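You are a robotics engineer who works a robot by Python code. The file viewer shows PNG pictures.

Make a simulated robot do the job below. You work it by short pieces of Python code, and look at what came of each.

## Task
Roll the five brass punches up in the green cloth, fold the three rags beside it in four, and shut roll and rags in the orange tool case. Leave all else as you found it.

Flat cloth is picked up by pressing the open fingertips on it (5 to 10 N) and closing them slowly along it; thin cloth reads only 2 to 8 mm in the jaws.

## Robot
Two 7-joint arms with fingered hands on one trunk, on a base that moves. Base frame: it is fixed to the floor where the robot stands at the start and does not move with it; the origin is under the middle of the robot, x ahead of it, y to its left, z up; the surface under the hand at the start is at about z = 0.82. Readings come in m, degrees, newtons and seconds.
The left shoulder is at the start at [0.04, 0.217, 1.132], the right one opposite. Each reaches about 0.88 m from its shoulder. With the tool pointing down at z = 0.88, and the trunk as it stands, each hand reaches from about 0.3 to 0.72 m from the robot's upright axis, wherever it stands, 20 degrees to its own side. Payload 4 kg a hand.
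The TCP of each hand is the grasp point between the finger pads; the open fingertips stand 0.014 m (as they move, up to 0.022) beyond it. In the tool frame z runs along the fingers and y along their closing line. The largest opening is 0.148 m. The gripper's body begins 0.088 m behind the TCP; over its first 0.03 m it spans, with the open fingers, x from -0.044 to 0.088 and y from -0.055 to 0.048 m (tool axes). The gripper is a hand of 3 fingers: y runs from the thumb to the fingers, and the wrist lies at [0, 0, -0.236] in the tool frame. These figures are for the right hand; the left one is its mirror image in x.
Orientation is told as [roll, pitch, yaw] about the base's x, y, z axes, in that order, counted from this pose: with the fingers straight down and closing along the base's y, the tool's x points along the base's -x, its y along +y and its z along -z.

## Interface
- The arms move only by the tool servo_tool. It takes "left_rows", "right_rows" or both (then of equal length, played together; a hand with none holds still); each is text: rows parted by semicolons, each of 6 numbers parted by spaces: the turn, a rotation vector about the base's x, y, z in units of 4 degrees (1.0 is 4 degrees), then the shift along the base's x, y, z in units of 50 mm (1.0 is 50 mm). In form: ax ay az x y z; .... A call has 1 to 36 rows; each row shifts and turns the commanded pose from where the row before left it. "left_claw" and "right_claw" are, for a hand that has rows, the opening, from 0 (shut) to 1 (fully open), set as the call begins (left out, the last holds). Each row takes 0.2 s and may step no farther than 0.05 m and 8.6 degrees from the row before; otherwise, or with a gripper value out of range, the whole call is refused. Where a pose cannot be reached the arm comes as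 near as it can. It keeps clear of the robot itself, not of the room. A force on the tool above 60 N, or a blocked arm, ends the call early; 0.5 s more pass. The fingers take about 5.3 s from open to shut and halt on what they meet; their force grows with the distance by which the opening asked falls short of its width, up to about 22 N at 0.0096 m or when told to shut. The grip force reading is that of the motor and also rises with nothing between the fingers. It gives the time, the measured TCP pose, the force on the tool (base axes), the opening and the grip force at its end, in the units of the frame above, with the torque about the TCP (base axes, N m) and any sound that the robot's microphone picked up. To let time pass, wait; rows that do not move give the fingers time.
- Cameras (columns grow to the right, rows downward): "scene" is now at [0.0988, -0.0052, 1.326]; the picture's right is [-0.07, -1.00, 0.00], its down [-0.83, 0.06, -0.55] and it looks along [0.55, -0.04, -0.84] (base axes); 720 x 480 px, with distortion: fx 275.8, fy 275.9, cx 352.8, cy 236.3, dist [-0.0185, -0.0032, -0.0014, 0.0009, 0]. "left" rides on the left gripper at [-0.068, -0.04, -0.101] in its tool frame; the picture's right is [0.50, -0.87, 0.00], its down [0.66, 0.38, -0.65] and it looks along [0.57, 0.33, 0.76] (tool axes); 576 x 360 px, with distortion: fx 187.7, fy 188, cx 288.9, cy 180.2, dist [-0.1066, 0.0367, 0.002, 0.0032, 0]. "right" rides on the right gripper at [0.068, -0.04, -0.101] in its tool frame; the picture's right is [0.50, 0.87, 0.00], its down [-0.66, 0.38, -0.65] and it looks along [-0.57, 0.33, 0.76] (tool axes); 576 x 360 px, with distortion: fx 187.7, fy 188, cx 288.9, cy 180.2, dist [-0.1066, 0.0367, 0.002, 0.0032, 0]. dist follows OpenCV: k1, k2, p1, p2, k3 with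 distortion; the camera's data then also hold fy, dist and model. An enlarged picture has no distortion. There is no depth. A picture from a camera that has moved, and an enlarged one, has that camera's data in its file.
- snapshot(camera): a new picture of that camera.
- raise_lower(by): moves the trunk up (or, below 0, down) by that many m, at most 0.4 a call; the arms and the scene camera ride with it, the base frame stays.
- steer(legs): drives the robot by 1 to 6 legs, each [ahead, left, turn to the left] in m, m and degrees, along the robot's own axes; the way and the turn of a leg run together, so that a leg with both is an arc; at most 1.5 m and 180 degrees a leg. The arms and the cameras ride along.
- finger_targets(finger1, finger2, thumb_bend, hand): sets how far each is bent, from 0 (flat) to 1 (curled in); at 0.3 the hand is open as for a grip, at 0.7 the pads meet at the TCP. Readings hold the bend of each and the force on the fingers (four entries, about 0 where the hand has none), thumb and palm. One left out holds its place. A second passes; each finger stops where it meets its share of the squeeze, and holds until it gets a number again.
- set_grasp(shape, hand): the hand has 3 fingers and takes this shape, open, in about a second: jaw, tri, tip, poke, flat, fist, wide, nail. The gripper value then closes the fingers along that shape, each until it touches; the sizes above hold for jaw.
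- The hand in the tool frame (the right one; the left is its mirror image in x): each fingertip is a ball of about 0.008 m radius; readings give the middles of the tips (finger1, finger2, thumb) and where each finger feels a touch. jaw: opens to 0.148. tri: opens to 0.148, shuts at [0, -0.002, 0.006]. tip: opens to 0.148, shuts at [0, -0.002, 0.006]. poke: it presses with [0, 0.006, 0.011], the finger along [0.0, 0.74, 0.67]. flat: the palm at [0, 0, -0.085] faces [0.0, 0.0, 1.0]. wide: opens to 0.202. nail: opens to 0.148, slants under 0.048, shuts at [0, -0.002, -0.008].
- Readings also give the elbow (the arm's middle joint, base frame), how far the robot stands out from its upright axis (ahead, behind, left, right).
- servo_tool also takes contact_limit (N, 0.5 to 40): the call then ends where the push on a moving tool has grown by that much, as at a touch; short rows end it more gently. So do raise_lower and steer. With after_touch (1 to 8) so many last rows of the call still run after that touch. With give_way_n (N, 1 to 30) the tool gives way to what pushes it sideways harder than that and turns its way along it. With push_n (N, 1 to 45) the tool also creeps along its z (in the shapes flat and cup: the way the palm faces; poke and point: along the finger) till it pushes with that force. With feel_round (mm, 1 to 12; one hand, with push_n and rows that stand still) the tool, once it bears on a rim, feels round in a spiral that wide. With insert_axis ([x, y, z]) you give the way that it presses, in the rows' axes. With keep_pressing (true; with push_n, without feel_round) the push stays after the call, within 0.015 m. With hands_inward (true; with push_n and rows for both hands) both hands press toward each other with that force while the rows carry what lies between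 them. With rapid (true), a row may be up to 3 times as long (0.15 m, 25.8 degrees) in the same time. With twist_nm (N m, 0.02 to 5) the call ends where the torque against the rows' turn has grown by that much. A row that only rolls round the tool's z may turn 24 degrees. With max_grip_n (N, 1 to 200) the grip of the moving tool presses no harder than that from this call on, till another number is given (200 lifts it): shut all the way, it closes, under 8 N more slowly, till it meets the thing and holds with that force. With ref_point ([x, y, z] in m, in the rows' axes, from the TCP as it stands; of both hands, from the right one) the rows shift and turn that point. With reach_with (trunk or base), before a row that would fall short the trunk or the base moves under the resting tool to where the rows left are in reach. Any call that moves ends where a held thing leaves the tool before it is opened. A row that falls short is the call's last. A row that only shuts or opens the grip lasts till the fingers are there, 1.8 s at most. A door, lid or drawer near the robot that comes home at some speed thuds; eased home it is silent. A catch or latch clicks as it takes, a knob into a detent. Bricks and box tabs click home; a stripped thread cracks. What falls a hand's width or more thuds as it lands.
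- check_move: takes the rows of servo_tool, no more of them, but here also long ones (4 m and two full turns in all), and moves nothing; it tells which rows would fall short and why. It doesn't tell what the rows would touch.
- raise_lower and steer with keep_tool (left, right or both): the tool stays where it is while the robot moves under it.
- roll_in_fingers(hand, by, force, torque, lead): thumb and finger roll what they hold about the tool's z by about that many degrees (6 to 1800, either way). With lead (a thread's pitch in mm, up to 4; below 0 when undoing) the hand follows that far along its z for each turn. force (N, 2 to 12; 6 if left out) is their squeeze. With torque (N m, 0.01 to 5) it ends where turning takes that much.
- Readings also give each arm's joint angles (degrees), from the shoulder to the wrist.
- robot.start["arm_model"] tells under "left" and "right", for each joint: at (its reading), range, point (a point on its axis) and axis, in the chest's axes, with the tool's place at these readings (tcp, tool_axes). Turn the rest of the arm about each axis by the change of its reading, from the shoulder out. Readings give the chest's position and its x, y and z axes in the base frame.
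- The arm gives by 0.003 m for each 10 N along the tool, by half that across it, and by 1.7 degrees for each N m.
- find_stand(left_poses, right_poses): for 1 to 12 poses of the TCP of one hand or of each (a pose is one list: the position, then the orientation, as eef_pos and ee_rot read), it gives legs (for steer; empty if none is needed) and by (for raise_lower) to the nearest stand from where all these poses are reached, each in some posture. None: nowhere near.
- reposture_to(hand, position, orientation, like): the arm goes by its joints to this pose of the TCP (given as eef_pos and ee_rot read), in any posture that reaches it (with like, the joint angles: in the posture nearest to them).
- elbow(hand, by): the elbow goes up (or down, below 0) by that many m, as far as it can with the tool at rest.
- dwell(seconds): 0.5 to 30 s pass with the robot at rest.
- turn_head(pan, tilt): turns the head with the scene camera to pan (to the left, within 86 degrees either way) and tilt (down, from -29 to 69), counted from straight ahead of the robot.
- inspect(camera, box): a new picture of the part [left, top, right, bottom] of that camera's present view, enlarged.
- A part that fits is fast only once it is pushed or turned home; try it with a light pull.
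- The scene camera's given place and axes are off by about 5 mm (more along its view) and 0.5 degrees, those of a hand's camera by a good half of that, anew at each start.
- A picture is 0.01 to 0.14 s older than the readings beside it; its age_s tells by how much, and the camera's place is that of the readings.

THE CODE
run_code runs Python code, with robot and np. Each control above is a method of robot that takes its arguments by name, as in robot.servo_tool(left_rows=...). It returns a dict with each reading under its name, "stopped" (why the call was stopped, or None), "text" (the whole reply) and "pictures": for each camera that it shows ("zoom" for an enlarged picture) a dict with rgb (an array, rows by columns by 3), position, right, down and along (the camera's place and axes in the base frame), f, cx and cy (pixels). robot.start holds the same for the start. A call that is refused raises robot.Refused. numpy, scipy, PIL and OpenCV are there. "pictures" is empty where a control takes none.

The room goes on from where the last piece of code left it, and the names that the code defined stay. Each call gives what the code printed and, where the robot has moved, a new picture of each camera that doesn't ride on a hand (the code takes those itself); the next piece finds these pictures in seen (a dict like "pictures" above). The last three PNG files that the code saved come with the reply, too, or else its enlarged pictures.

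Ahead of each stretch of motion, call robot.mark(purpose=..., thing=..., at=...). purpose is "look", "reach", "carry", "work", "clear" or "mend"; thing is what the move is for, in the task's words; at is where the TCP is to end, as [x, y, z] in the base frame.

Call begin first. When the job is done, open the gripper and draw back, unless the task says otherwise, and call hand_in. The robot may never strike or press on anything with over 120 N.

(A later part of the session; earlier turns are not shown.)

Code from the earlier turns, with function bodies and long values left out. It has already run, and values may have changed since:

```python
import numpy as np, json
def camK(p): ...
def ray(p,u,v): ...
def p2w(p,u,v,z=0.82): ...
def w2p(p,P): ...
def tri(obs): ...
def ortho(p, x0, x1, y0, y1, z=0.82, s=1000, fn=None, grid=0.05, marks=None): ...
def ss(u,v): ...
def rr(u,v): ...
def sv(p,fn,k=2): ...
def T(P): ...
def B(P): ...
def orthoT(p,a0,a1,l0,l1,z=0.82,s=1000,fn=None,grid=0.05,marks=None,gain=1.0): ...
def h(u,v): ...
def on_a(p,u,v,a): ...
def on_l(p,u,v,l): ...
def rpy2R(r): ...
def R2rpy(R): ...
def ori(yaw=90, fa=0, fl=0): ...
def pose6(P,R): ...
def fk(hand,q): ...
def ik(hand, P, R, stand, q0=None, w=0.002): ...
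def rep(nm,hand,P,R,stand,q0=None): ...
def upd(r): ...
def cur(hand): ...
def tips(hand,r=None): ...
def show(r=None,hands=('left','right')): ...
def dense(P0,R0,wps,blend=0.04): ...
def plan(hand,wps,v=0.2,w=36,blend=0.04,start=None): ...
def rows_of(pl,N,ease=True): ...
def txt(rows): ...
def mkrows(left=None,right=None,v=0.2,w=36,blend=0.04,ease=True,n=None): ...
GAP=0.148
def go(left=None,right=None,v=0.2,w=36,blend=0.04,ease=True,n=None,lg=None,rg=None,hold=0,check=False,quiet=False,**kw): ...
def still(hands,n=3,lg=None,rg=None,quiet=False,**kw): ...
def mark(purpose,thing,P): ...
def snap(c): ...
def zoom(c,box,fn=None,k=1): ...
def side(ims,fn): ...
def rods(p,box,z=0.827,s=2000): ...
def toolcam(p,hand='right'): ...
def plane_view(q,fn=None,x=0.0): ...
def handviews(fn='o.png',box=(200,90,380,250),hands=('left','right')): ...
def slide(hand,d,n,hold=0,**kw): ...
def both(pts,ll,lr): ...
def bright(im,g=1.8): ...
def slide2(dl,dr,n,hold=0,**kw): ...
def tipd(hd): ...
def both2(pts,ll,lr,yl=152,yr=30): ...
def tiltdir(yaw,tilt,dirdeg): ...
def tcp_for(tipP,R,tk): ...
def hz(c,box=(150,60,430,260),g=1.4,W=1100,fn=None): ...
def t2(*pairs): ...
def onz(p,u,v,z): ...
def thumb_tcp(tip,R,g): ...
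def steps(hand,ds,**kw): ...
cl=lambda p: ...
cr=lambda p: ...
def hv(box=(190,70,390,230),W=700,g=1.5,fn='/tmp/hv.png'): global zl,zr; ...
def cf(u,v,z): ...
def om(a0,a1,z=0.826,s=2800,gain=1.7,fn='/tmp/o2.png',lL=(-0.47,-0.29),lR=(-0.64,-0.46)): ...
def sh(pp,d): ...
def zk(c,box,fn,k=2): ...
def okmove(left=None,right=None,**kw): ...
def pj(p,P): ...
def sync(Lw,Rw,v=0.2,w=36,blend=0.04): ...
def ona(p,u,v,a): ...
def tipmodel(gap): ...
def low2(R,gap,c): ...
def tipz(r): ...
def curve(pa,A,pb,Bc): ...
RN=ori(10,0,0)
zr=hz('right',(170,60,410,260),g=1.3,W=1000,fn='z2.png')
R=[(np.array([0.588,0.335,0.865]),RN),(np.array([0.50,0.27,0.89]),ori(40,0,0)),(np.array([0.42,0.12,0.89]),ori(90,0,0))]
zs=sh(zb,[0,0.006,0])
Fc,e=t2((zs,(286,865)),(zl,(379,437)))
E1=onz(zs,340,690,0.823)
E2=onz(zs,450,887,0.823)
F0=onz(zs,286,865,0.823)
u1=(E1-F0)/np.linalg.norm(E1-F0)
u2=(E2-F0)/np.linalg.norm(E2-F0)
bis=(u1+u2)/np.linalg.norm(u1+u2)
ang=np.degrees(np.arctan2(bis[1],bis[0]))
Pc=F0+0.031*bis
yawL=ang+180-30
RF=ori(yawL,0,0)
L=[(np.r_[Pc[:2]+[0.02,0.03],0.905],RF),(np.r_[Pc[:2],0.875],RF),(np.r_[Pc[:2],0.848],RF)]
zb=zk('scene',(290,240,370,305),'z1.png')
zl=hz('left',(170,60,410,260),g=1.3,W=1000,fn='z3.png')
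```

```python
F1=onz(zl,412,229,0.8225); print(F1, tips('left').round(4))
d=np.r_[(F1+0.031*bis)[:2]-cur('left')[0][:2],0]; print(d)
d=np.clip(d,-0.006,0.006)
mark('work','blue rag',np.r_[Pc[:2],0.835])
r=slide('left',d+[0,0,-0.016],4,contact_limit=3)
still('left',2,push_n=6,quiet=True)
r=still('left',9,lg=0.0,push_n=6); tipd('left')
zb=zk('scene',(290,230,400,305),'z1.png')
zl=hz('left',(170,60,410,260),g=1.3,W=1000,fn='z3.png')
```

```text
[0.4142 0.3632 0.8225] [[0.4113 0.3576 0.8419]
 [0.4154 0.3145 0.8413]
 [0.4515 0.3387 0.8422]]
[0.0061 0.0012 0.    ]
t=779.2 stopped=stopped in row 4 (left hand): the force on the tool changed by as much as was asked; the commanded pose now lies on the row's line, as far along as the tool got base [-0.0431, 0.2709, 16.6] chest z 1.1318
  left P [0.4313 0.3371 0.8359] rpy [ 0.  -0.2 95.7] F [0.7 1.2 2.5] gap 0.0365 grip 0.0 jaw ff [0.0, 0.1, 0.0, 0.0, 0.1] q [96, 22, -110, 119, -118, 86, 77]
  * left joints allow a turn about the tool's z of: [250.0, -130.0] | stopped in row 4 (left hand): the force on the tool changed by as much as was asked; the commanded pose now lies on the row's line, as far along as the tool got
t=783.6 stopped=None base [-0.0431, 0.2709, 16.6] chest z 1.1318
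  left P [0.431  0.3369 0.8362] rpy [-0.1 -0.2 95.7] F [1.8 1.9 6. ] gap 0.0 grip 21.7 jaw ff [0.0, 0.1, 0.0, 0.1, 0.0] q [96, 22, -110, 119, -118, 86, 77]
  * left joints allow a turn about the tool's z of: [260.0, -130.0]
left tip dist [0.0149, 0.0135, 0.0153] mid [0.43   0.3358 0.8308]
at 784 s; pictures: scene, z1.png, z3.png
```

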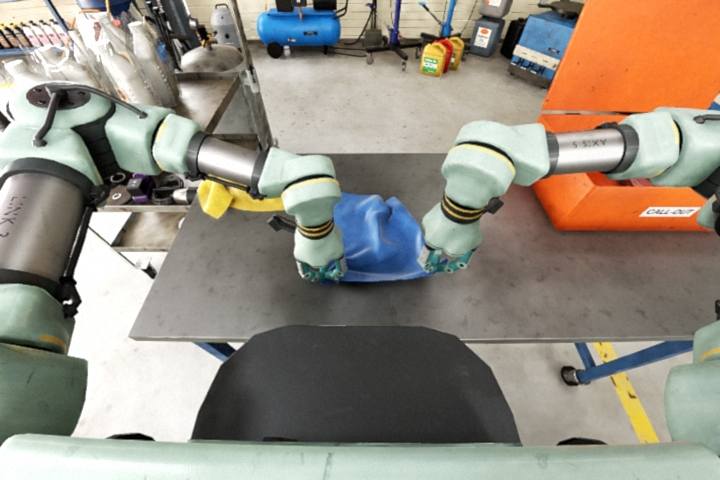

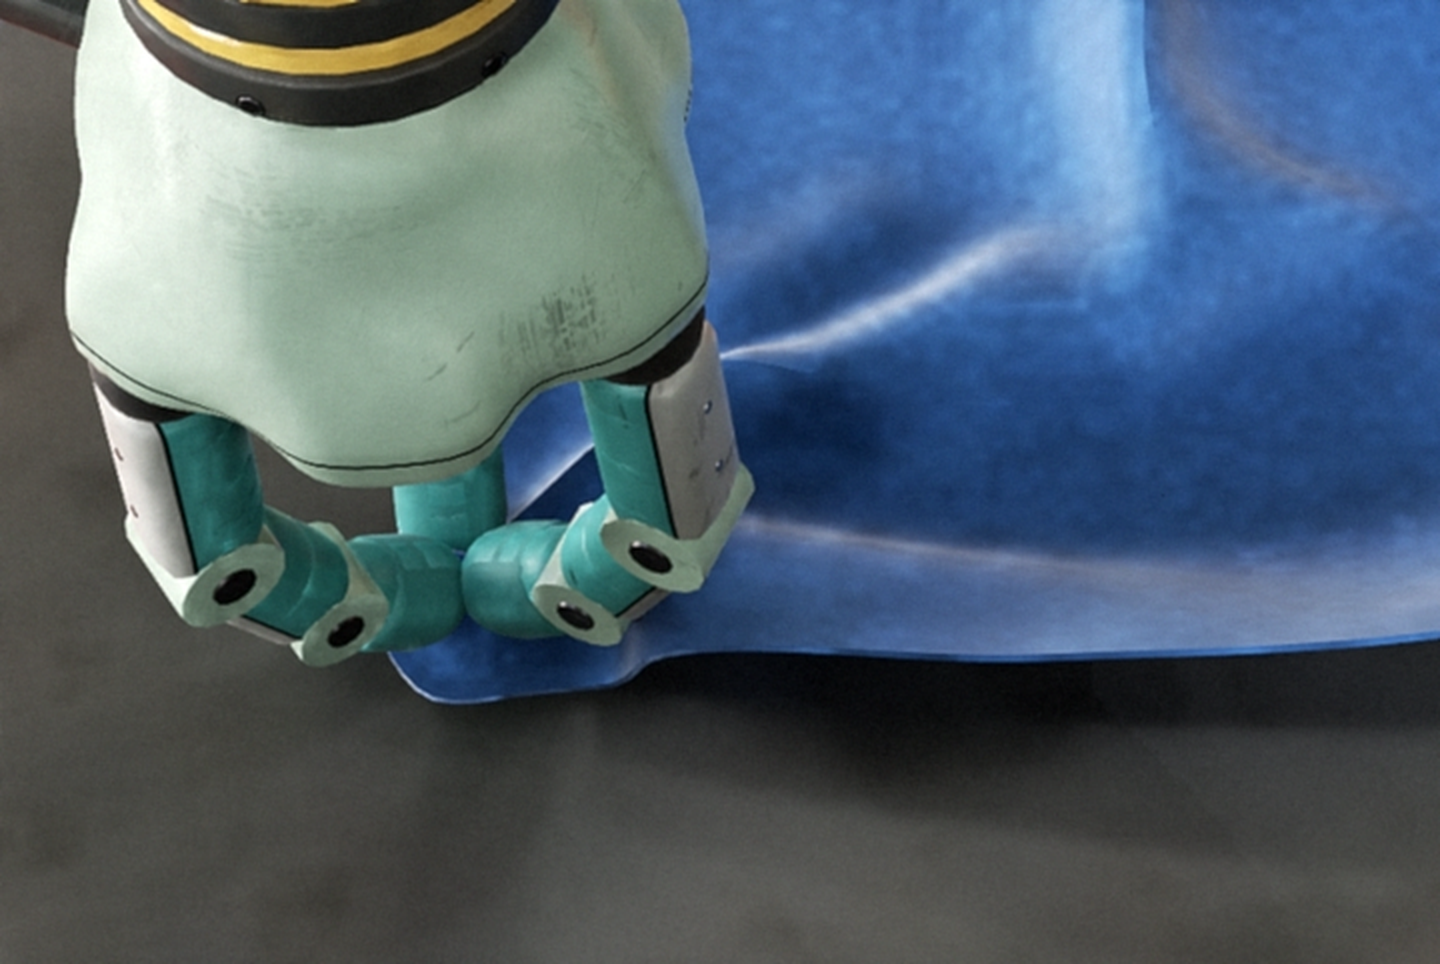

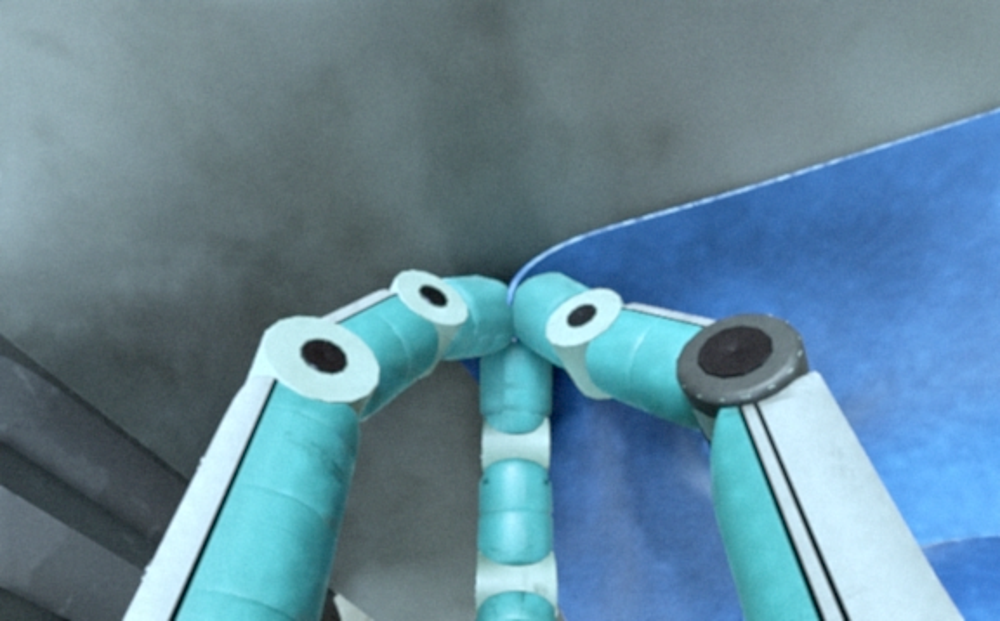

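```python
lc=0.228; hs=0.111
RLh=ori(92,0,0); RRh=ori(90,0,0)
L=[(np.array([0.432,lc+hs-0.002,0.89]),RF),(np.array([0.45,lc+hs,1.02]),RLh),(np.array([0.42,lc+hs,1.165]),RLh)]
R=[(np.array([0.428,lc-hs,0.915]),RRh),(np.array([0.45,lc-hs,1.02]),RRh),(np.array([0.42,lc-hs,1.165]),RRh)]
print(sync(L,R,v=0.15))
mark('work','blue rag',(0.42,lc,1.165))
if okmove(L,R,v=0.15):
    go(left=L,right=R,v=0.15,hold=2); tipd('left'); tipd('right')
zb=zk('scene',(220,60,540,310),'z1.png')
hv((130,0,450,260),W=700,fn='hv.png')
```

```text
[0.225 0.224 0.224 0.223 0.223 0.223 0.223 0.223 0.222 0.222 0.222 0.222 0.222]
t=787.7 stopped=None base [-0.0431, 0.2709, 16.6] chest z 1.1318
  left P [0.4198 0.3391 1.1635] rpy [-0.   0.3 91.8] F [1.3 0.4 0.6] gap 0.0 grip 21.2 jaw ff [0.0, 0.0, 0.0, 0.0, 0.0] q [132, 23, -94, 102, -89, 115, 42]
  right P [0.4204 0.1171 1.1654] rpy [-0.1 -0.2 89.8] F [ 0.4 -0.1 -0.8] gap 0.0 grip 21.9 jaw ff [0.0, 0.0, 0.0, 0.0, 0.0] q [130, 36, -92, 107, -96, 125, 30]
  * left joints allow a turn about the tool's z of: [210.0, -130.0] | right joints allow a turn about the tool's z of: [140.0, -200.0]
  wall 17s rows 15
left tip dist [0.0149, 0.0135, 0.0153] mid [0.4188 0.3381 1.1581]
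right tip dist [0.0149, 0.014, 0.0129] mid [0.4212 0.1166 1.1585]
at 788 s; pictures: scene, z1.png, hv.png
```

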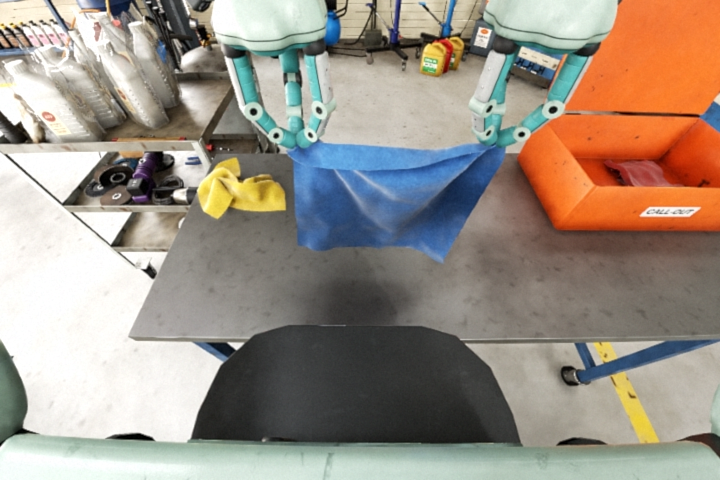

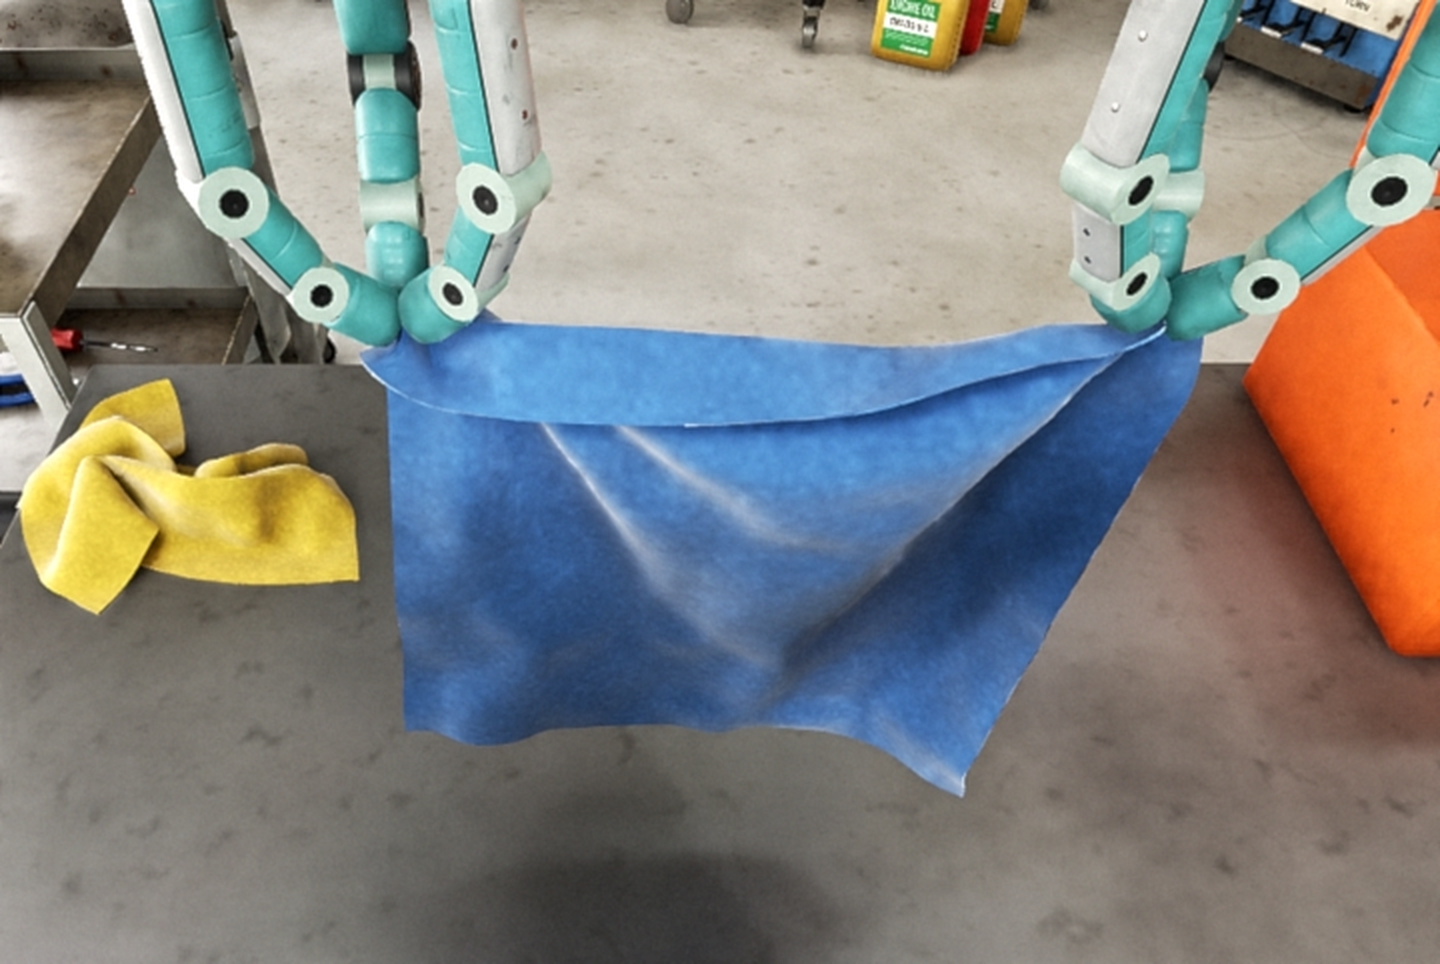

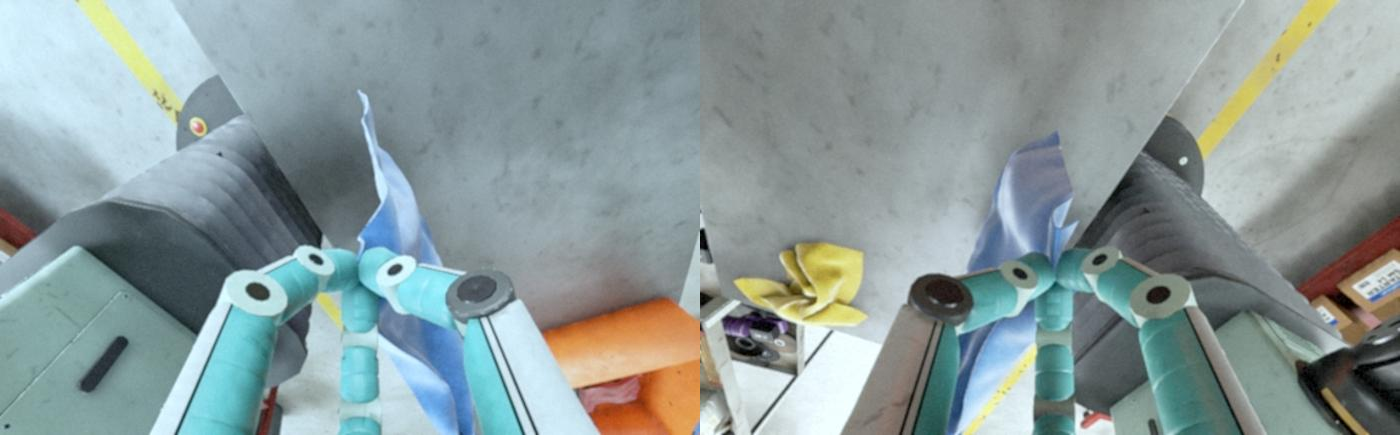

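```python
zs=sh(zb,[0,0.006,0])
print('BL',t2((zs,(405,730)),(zl,(360,92))))
print('BR',t2((zs,(963,795)),(zr,(358,132))))
```

```text
BL (array([0.4489, 0.3806, 0.8953]), [0.0047, 0.0047])
BR (array([0.4177, 0.1056, 0.8823]), [0.0025, 0.0025])
at 788 s; pictures: none, as the robot has not moved
```

```python
hs=0.114
prof=[(0.40,1.112),(0.41,1.09),(0.465,1.055),(0.55,0.99),(0.61,0.94)]
L=[(np.array([a,lc+hs,z]),RLh) for a,z in prof]; R=[(np.array([a,lc-hs,z]),RRh) for a,z in prof]
mark('work','blue rag',(0.61,lc,0.94))
if okmove(L,R,v=0.14):
    go(left=L,right=R,v=0.14,blend=0.02); tipd('left'); tipd('right')
zb=zk('scene',(260,140,480,320),'z1.png')
orthoT(sh(zb,[0,0.006,0]),0.32,0.66,0.02,0.45,z=0.823,s=2600,fn='o.png',grid=0.025)
```

```text
t=791.8 stopped=None base [-0.0431, 0.2709, 16.6] chest z 1.1321
  left P [0.6102 0.3421 0.9396] rpy [ 0.1 -0.3 91.8] F [0.2 1.4 1. ] gap 0.0 grip 21.8 jaw ff [0.0, 0.1, 0.0, 0.1, 0.1] q [105, 15, -109, 75, -101, 96, 29]
  right P [0.6097 0.1145 0.939 ] rpy [ 0.2  0.3 90.2] F [-0.1  0.1 -0.3] gap 0.0 grip 21.5 jaw ff [0.0, 0.0, 0.0, 0.0, 0.1] q [102, 27, -103, 81, -110, 102, 20]
  * left joints allow a turn about the tool's z of: [200.0, -150.0] | right joints allow a turn about the tool's z of: [180.0, -190.0]
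  wall 12s rows 14
left tip dist [0.0149, 0.0135, 0.0153] mid [0.6092 0.3411 0.9342]
right tip dist [0.0149, 0.014, 0.0129] mid [0.6105 0.1139 0.9321]
at 792 s; pictures: scene, z1.png, o.png
```

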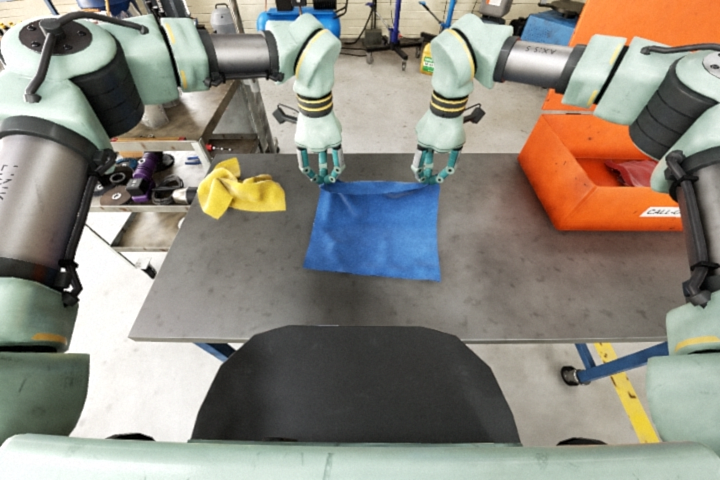

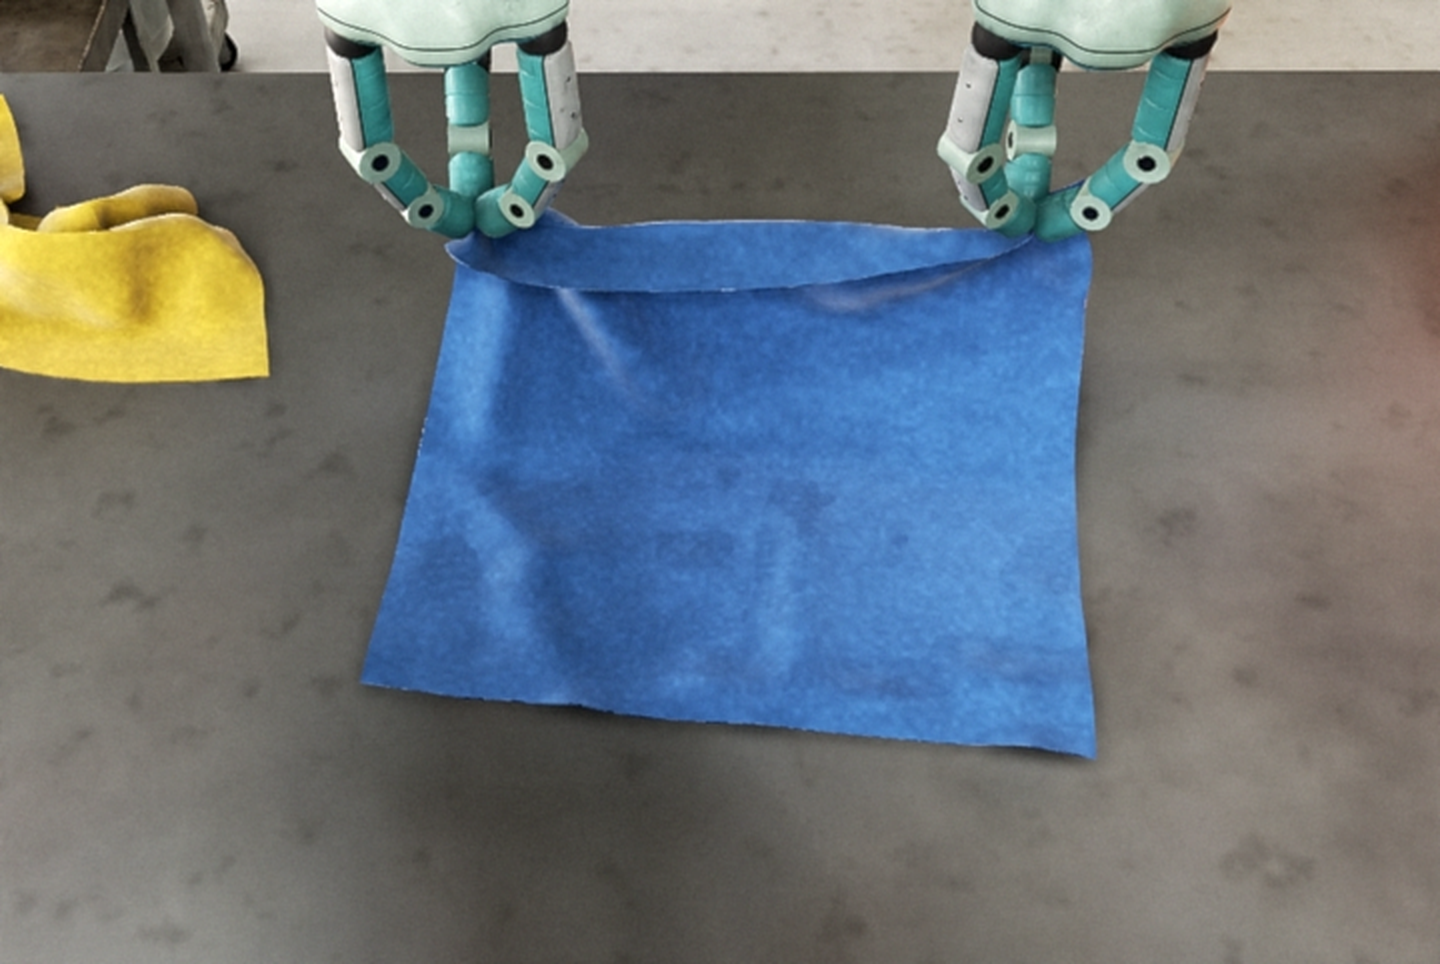

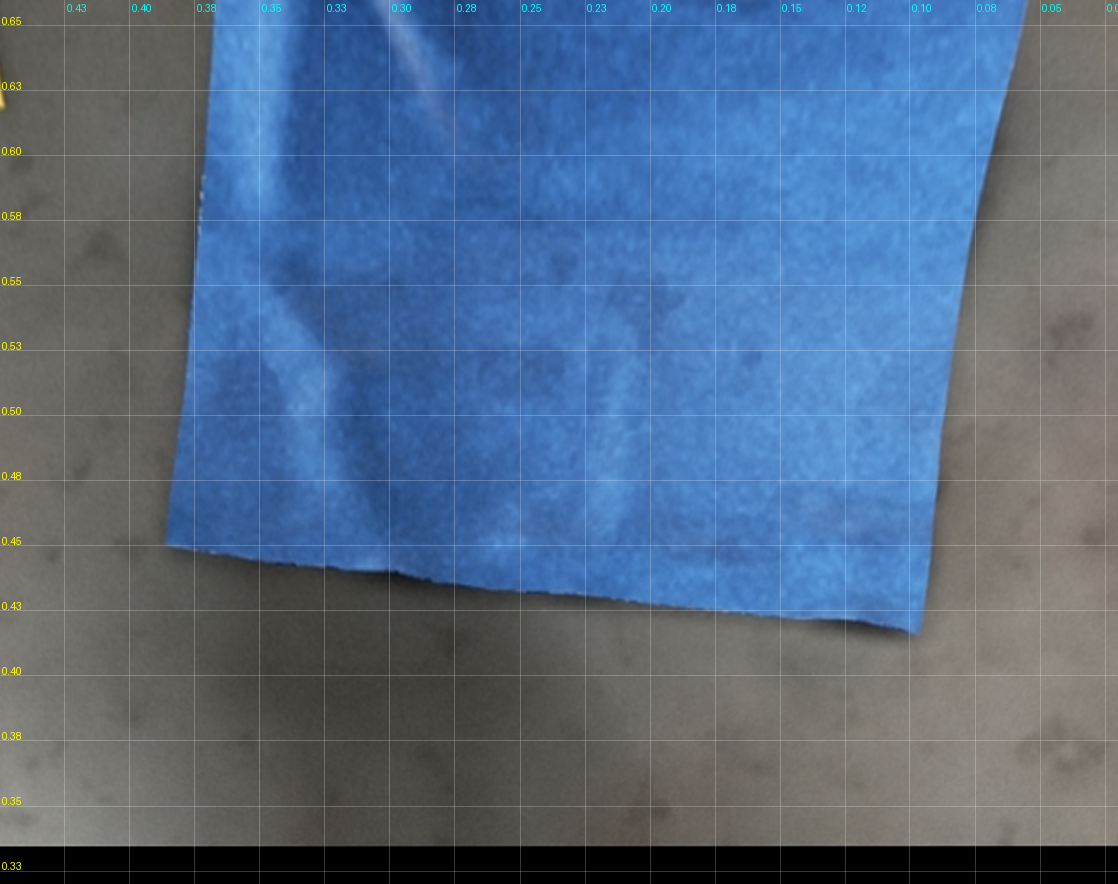

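```python
BL=np.array([0.454,0.386,0]); BR=np.array([0.420,0.097,0])
vv=(BL-BR)/np.linalg.norm(BL-BR); uu=np.array([vv[1],-vv[0],0]); dy=np.degrees(np.arctan2(uu[1],uu[0])); print(dy)
mid=(BL+BR)/2; hs=0.1145
prof=[(0.13,0.94),(0.075,0.915),(0.04,0.88),(0.024,0.848)]
RL2=ori(92+dy,0,0); RR2=ori(90+dy,0,0)
L=[(mid+s*uu+hs*vv+[0,0,z],RL2) for s,z in prof]; R=[(mid+s*uu-hs*vv+[0,0,z],RR2) for s,z in prof]
print(sync(L,R,v=0.11))
mark('work','blue rag',mid+0.024*uu+[0,0,0.848])
if okmove(L,R,v=0.11):
    go(left=L,right=R,v=0.11,blend=0.02); tipd('left'); tipd('right')
zb=zk('scene',(270,190,470,310),'z1.png')
hv((150,40,430,270),W=700,fn='hv.png')
```

```text
-6.709836807756938
[0.227 0.227 0.228 0.229 0.229 0.229 0.229 0.229 0.229 0.229 0.229]
t=794.5 stopped=None base [-0.0431, 0.2709, 16.6] chest z 1.1317
  left P [0.4743 0.3525 0.8482] rpy [ 0.2  0.1 85.6] F [ 1.1 -0.   1. ] gap 0.0 grip 22.3 jaw ff [0.0, 0.1, 0.0, 0.0, 0.0] q [98, 24, -110, 111, -114, 86, 56]
  right P [0.4475 0.1256 0.8486] rpy [ 0.  -0.1 83.4] F [ 0.5 -0.   0.4] gap 0.0 grip 21.8 jaw ff [0.0, 0.1, 0.0, 0.0, 0.0] q [93, 38, -103, 122, -123, 95, 62]
  * left joints allow a turn about the tool's z of: [230.0, -150.0] | right joints allow a turn about the tool's z of: [140.0, -240.0]
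  wall 11s rows 11
left tip dist [0.0149, 0.0135, 0.0153] mid [0.4732 0.3516 0.8428]
right tip dist [0.0149, 0.014, 0.0129] mid [0.4483 0.125  0.8417]
at 795 s; pictures: scene, z1.png, hv.png
```

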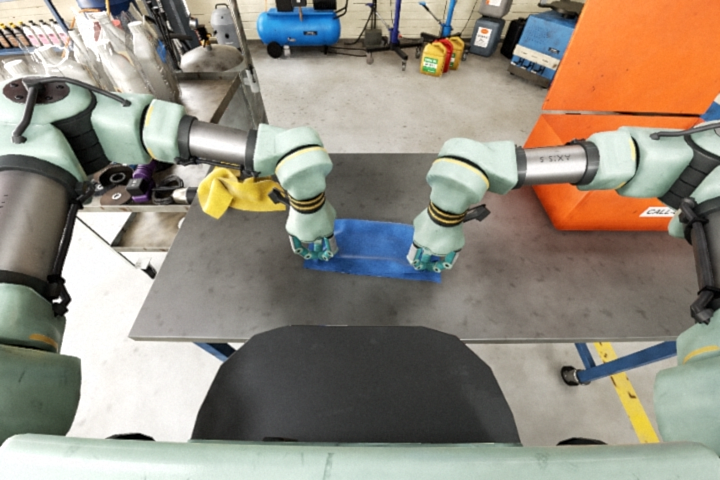

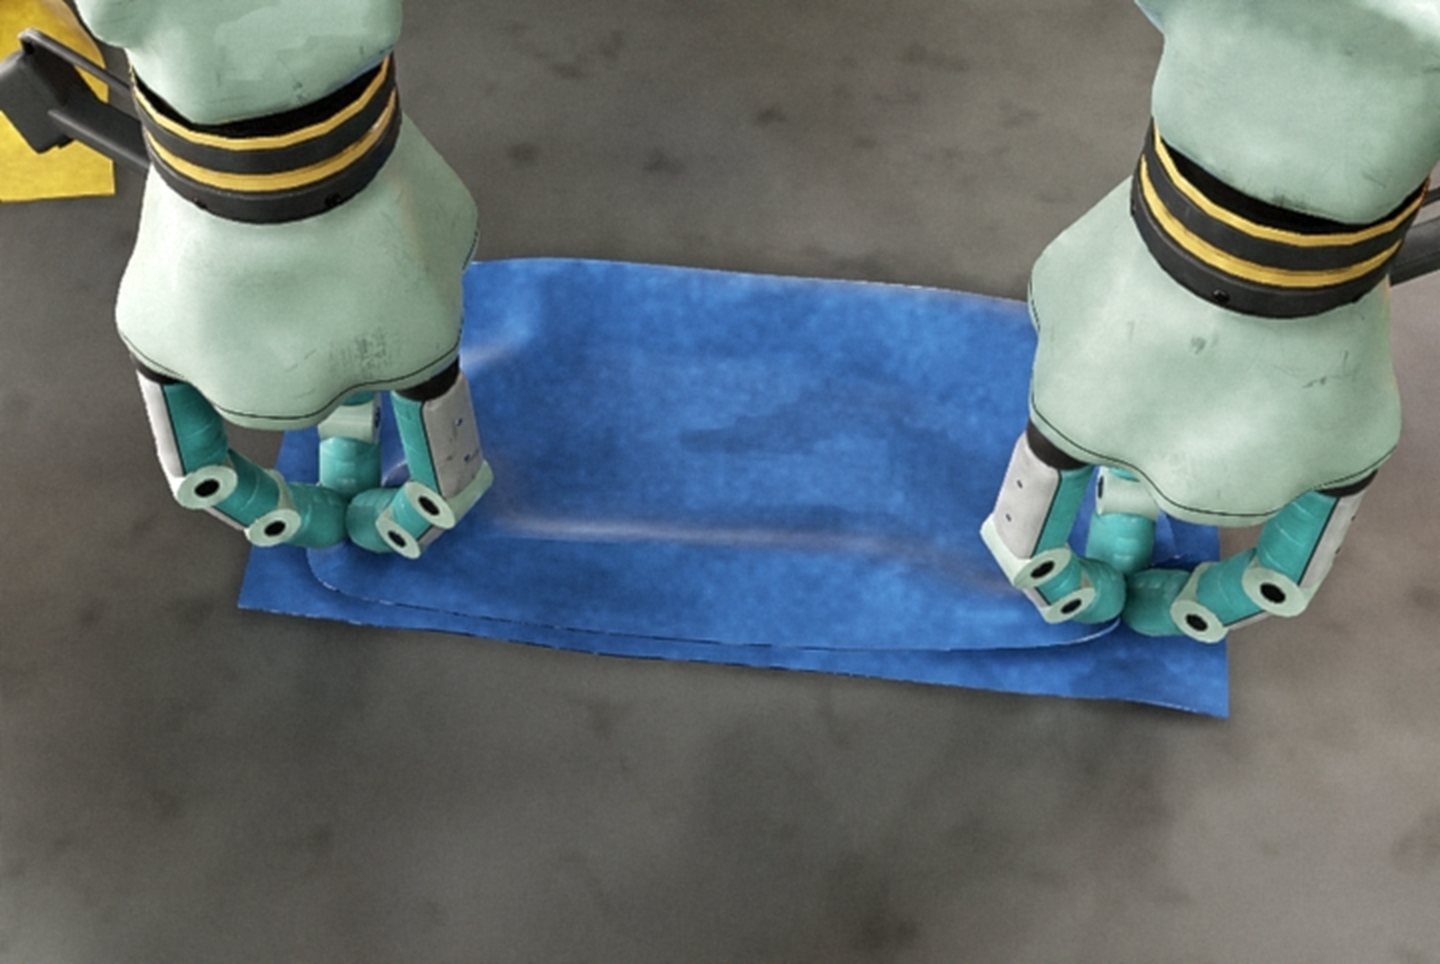

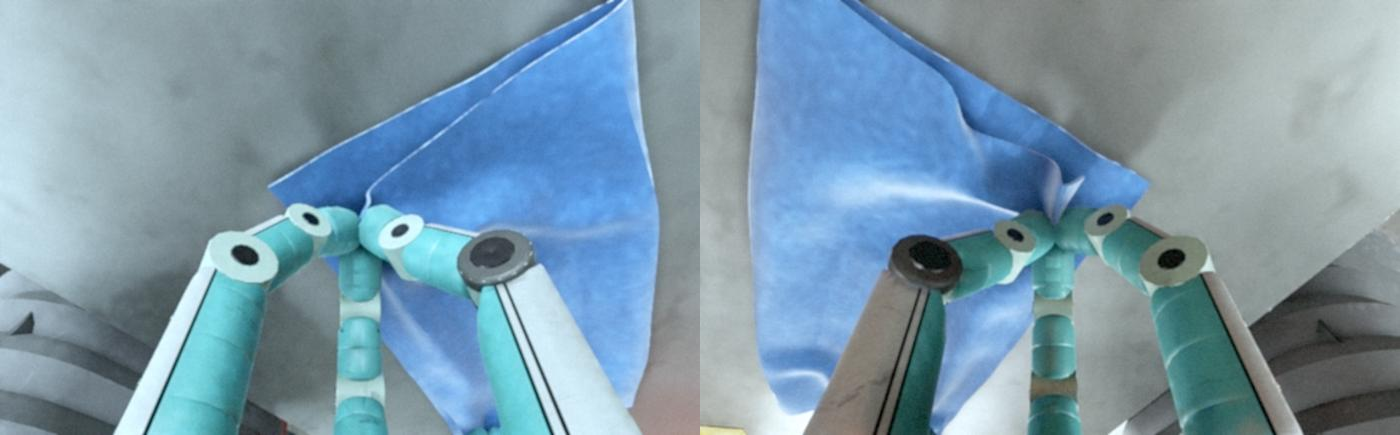

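```python
mark('work','blue rag',mid+[0,0,0.84])
PL0,_=cur('left'); PR0,_=cur('right')
dl=(-uu+vv)/np.sqrt(2); dr=(-uu-vv)/np.sqrt(2)
zsk=0.839
slide2((-0.003,0,zsk+0.001-PL0[2]),(-0.003,0,zsk+0.001-PR0[2]),2,hold=2,left_claw=0.022/GAP,right_claw=0.022/GAP)
PL0,_=cur('left'); PR0,_=cur('right')
L=[(np.r_[(PL0+0.05*dl)[:2],zsk],RL2),(np.r_[(PL0+0.065*dl)[:2],0.87],RL2),(np.array([0.44,0.47,0.95]),ori(95,0,-5))]
R=[(np.r_[(PR0+0.05*dr)[:2],zsk],RR2),(np.r_[(PR0+0.065*dr)[:2],0.87],RR2),(np.array([0.43,0.07,0.95]),ori(85,0,0))]
if okmove(L,R,v=0.09):
    go(left=L,right=R,v=0.09,blend=0.012)
zb=zk('scene',(280,195,470,305),'z1.png')
orthoT(sh(zb,[0,0.006,0]),0.36,0.66,0.03,0.45,z=0.824,s=2600,fn='o.png',grid=0.025)
```

```text
t=795.9 stopped=None base [-0.0431, 0.2709, 16.6] chest z 1.1317
  left P [0.471  0.3528 0.8399] rpy [ 0.2  0.1 85.6] F [0.4 0.6 0.2] gap 0.022 grip 0.1 jaw ff [0.0, 0.0, 0.0, 0.0, 0.0] q [97, 24, -110, 112, -115, 85, 57]
  right P [0.4446 0.1259 0.8397] rpy [ 0.1 -0.1 83.4] F [ 0.5 -0.   0. ] gap 0.0232 grip 0.0 jaw ff [0.1, 0.0, 0.0, 0.0, 0.1] q [92, 37, -103, 122, -124, 94, 63]
  * left joints allow a turn about the tool's z of: [230.0, -150.0] | right joints allow a turn about the tool's z of: [140.0, -250.0]
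t=799.0 stopped=None base [-0.0431, 0.2709, 16.6] chest z 1.1316
  left P [0.4409 0.4704 0.9499] rpy [ 0.1  4.9 94.8] F [1.1 0.5 1.4] gap 0.022 grip 0.1 jaw ff [0.0, 0.0, 0.1, 0.0, 0.0] q [112, 49, -107, 124, -105, 92, 50]
  right P [0.4301 0.0699 0.9499] rpy [-0.2  0.1 84.7] F [ 0.1 -0.2 -0.7] gap 0.0218 grip 0.1 jaw ff [0.0, 0.0, 0.0, 0.1, 0.0] q [106, 48, -99, 127, -113, 104, 50]
  * left joints allow a turn about the tool's z of: [220.0, -160.0] | right joints allow a turn about the tool's z of: [160.0, -220.0]
  wall 7s rows 13
at 799 s; pictures: scene, z1.png, o.png
```

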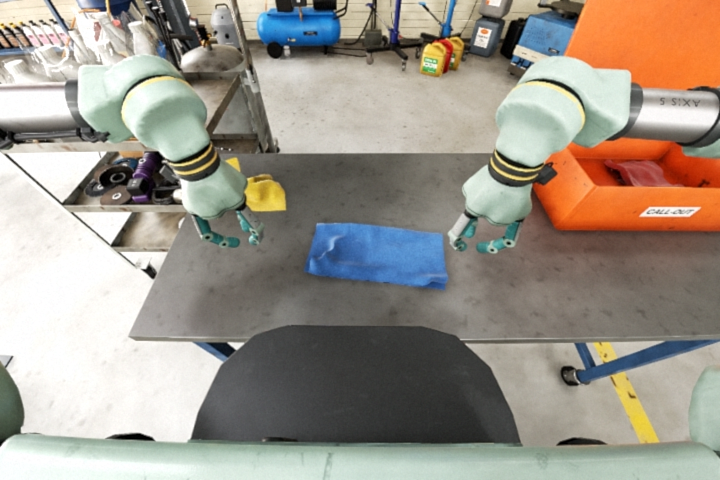

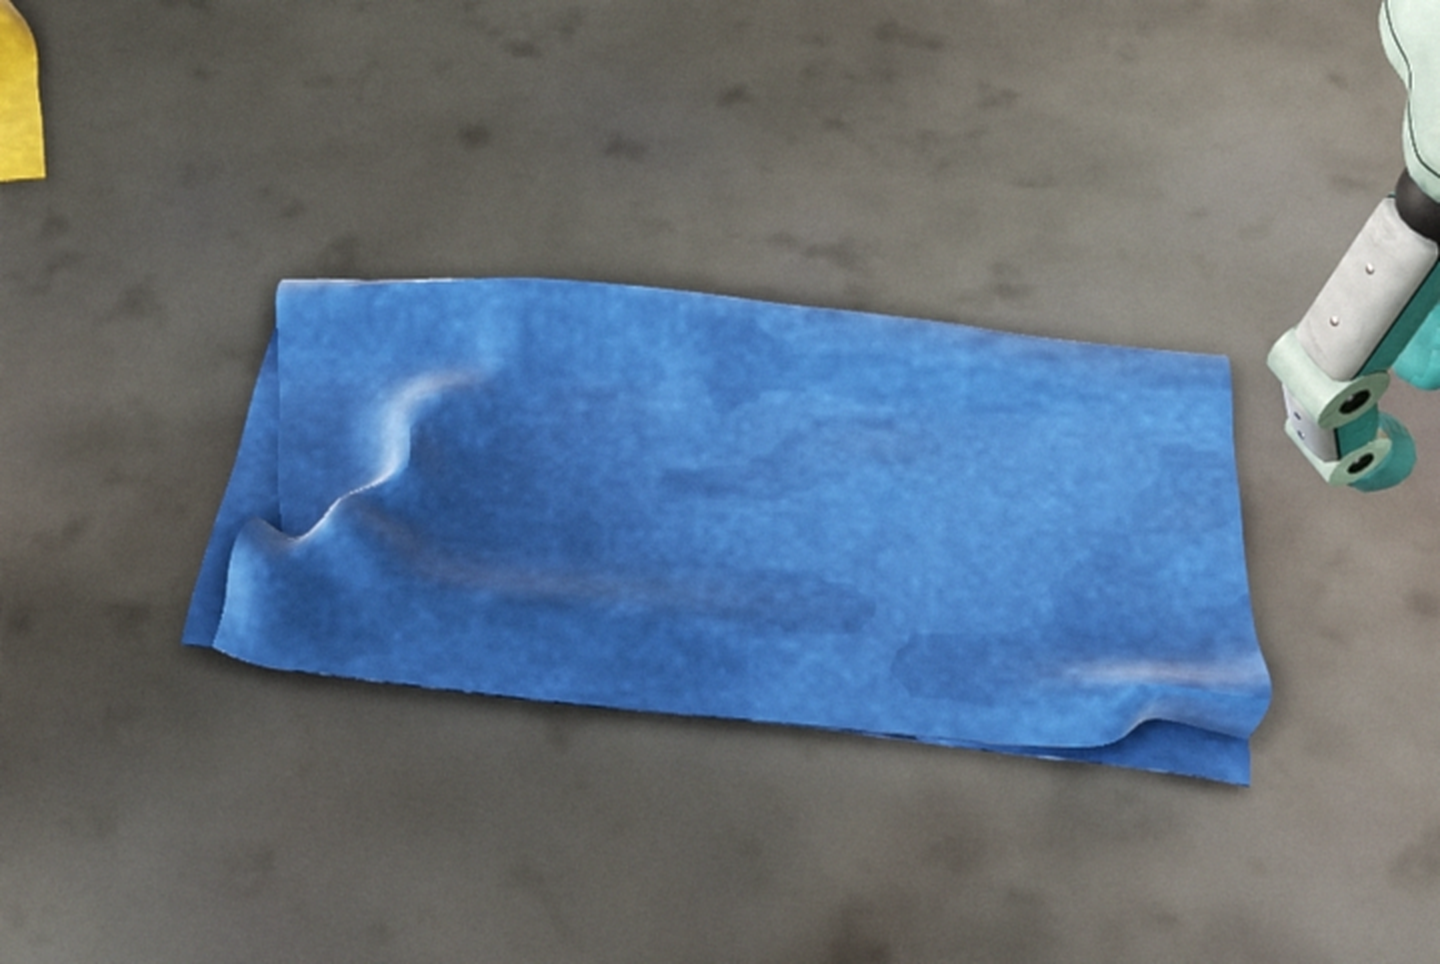

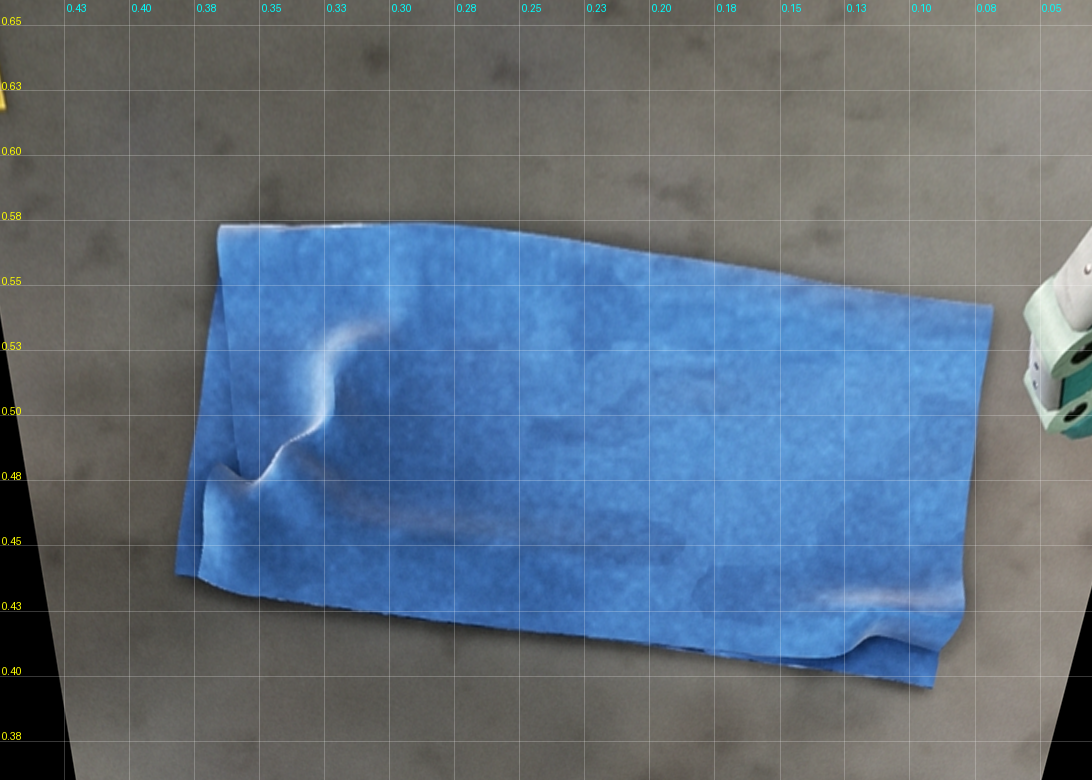

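```python
def centre_pinch(C,yaw,hand='right',via=None,left=None):
    R0=ori(yaw,0,0); d=np.array([np.cos(np.radians(yaw+90)),np.sin(np.radians(yaw+90))])
    P=np.array(C[:2])+0.023*d
    upd(robot.finger_targets(finger1=0.68,finger2=0.68,thumb_bend=0.46,hand=hand))
    W=(via or [])+[(np.r_[P,0.875],R0),(np.r_[P,0.846],R0)]
    if not okmove(left,W,v=0.16,w=45): return
    go(left=left,right=W,v=0.16,w=45,blend=0.025,quiet=True)
    r=slide(hand,(0,0,-0.014),3,contact_limit=5)
    r=still(hand,4,push_n=8,quiet=True); print(tips(hand).round(4))
    r=upd(robot.finger_targets(thumb_bend=0.8,hand=hand)); show(r,(hand,)); print(r[hand+'_bend']); tipd(hand)
mark('work','blue rag',(0.4935,0.25,0.836))
centre_pinch((0.4905,0.227),-7.5)
zb=zk('scene',(280,195,470,305),'z1.png')
z2=hz('right',(130,50,430,260),g=1.3,W=1000,fn='z2.png')
```

```text
Traceback (most recent call last):
  File "code252", line 13, in <module>
    centre_pinch((0.4905,0.227),-7.5)
    ~~~~~~~~~~~~^^^^^^^^^^^^^^^^^^^^^
  File "code252", line 8, in centre_pinch
    go(left=left,right=W,v=0.16,w=45,blend=0.025,quiet=True)
    ~~^^^^^^^^^^^^^^^^^^^^^^^^^^^^^^^^^^^^^^^^^^^^^^^^^^^^^^
  File "code7", line 70, in go
    t0=time.time(); r=upd(robot.servo_tool(**a,**kw))
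                          ~~~~~~~~~~~~~~~~^^^^^^^^^^
Refused: row 3 steps farther than a row can; nothing moved
at 800 s; pictures: scene
```

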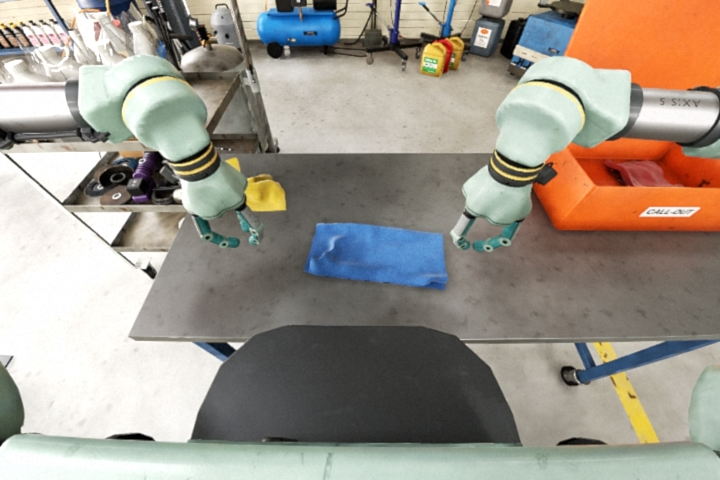

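```python
def centre_pinch(C,yaw,hand='right',via=None,left=None,setf=True):
    R0=ori(yaw,0,0); d=np.array([np.cos(np.radians(yaw+90)),np.sin(np.radians(yaw+90))])
    P=np.array(C[:2])+0.023*d
    if setf: upd(robot.finger_targets(finger1=0.68,finger2=0.68,thumb_bend=0.46,hand=hand))
    W=(via or [])+[(np.r_[P,0.875],R0),(np.r_[P,0.846],R0)]
    if not okmove(left,W,v=0.16,w=40): return
    go(left=left,right=W,v=0.16,w=40,blend=0.025,quiet=True)
    r=slide(hand,(0,0,-0.014),3,contact_limit=5)
    r=still(hand,4,push_n=8,quiet=True); print(tips(hand).round(4))
    r=upd(robot.finger_targets(thumb_bend=0.8,hand=hand)); show(r,(hand,)); print(r[hand+'_bend']); tipd(hand)
centre_pinch((0.4905,0.227),-7.5,setf=False)
zb=zk('scene',(280,195,470,305),'z1.png')
z2=hz('right',(130,50,430,260),g=1.3,W=1000,fn='z2.png')
```

```text
t=805.0 stopped=stopped in row 3 (right hand): the force on the tool changed by as much as was asked; the commanded pose now lies on the row's line, as far along as the tool got base [-0.0431, 0.2709, 16.6] chest z 1.1314
  right P [0.4939 0.2518 0.836 ] rpy [-0.2  0.2 -7.5] F [0.2 0.1 2.1] gap 0.0441 grip 0.0 fingers ff [0.0, 0.0, 0.1, 0.0, 0.1] q [83, 17, -91, 101, -132, 107, 148]
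  * right joints allow a turn about the tool's z of: [50.0, -330.0] | stopped in row 3 (right hand): the force on the tool changed by as much as was asked; the commanded pose now lies on the row's line, as far along as the tool got
[[0.4848 0.2577 0.8305]
 [0.5041 0.2552 0.8308]
 [0.4868 0.1993 0.83  ]]
t=807.4 stopped=None base [-0.0431, 0.2709, 16.6] chest z 1.1315
  right P [0.4942 0.2512 0.836 ] rpy [-0.1  0.  -7.6] F [ 0.4 -1.7  9. ] gap 0.0043 grip 0.0 fingers ff [0.1, 0.0, 0.0, 0.0, 0.0] q [83, 17, -91, 101, -132, 107, 148]
[0.68, 0.68, 0.67]
right tip dist [0.0172, 0.0193, 0.0199] mid [0.4947 0.2534 0.8314]
at 808 s; pictures: scene, z1.png, z2.png
```

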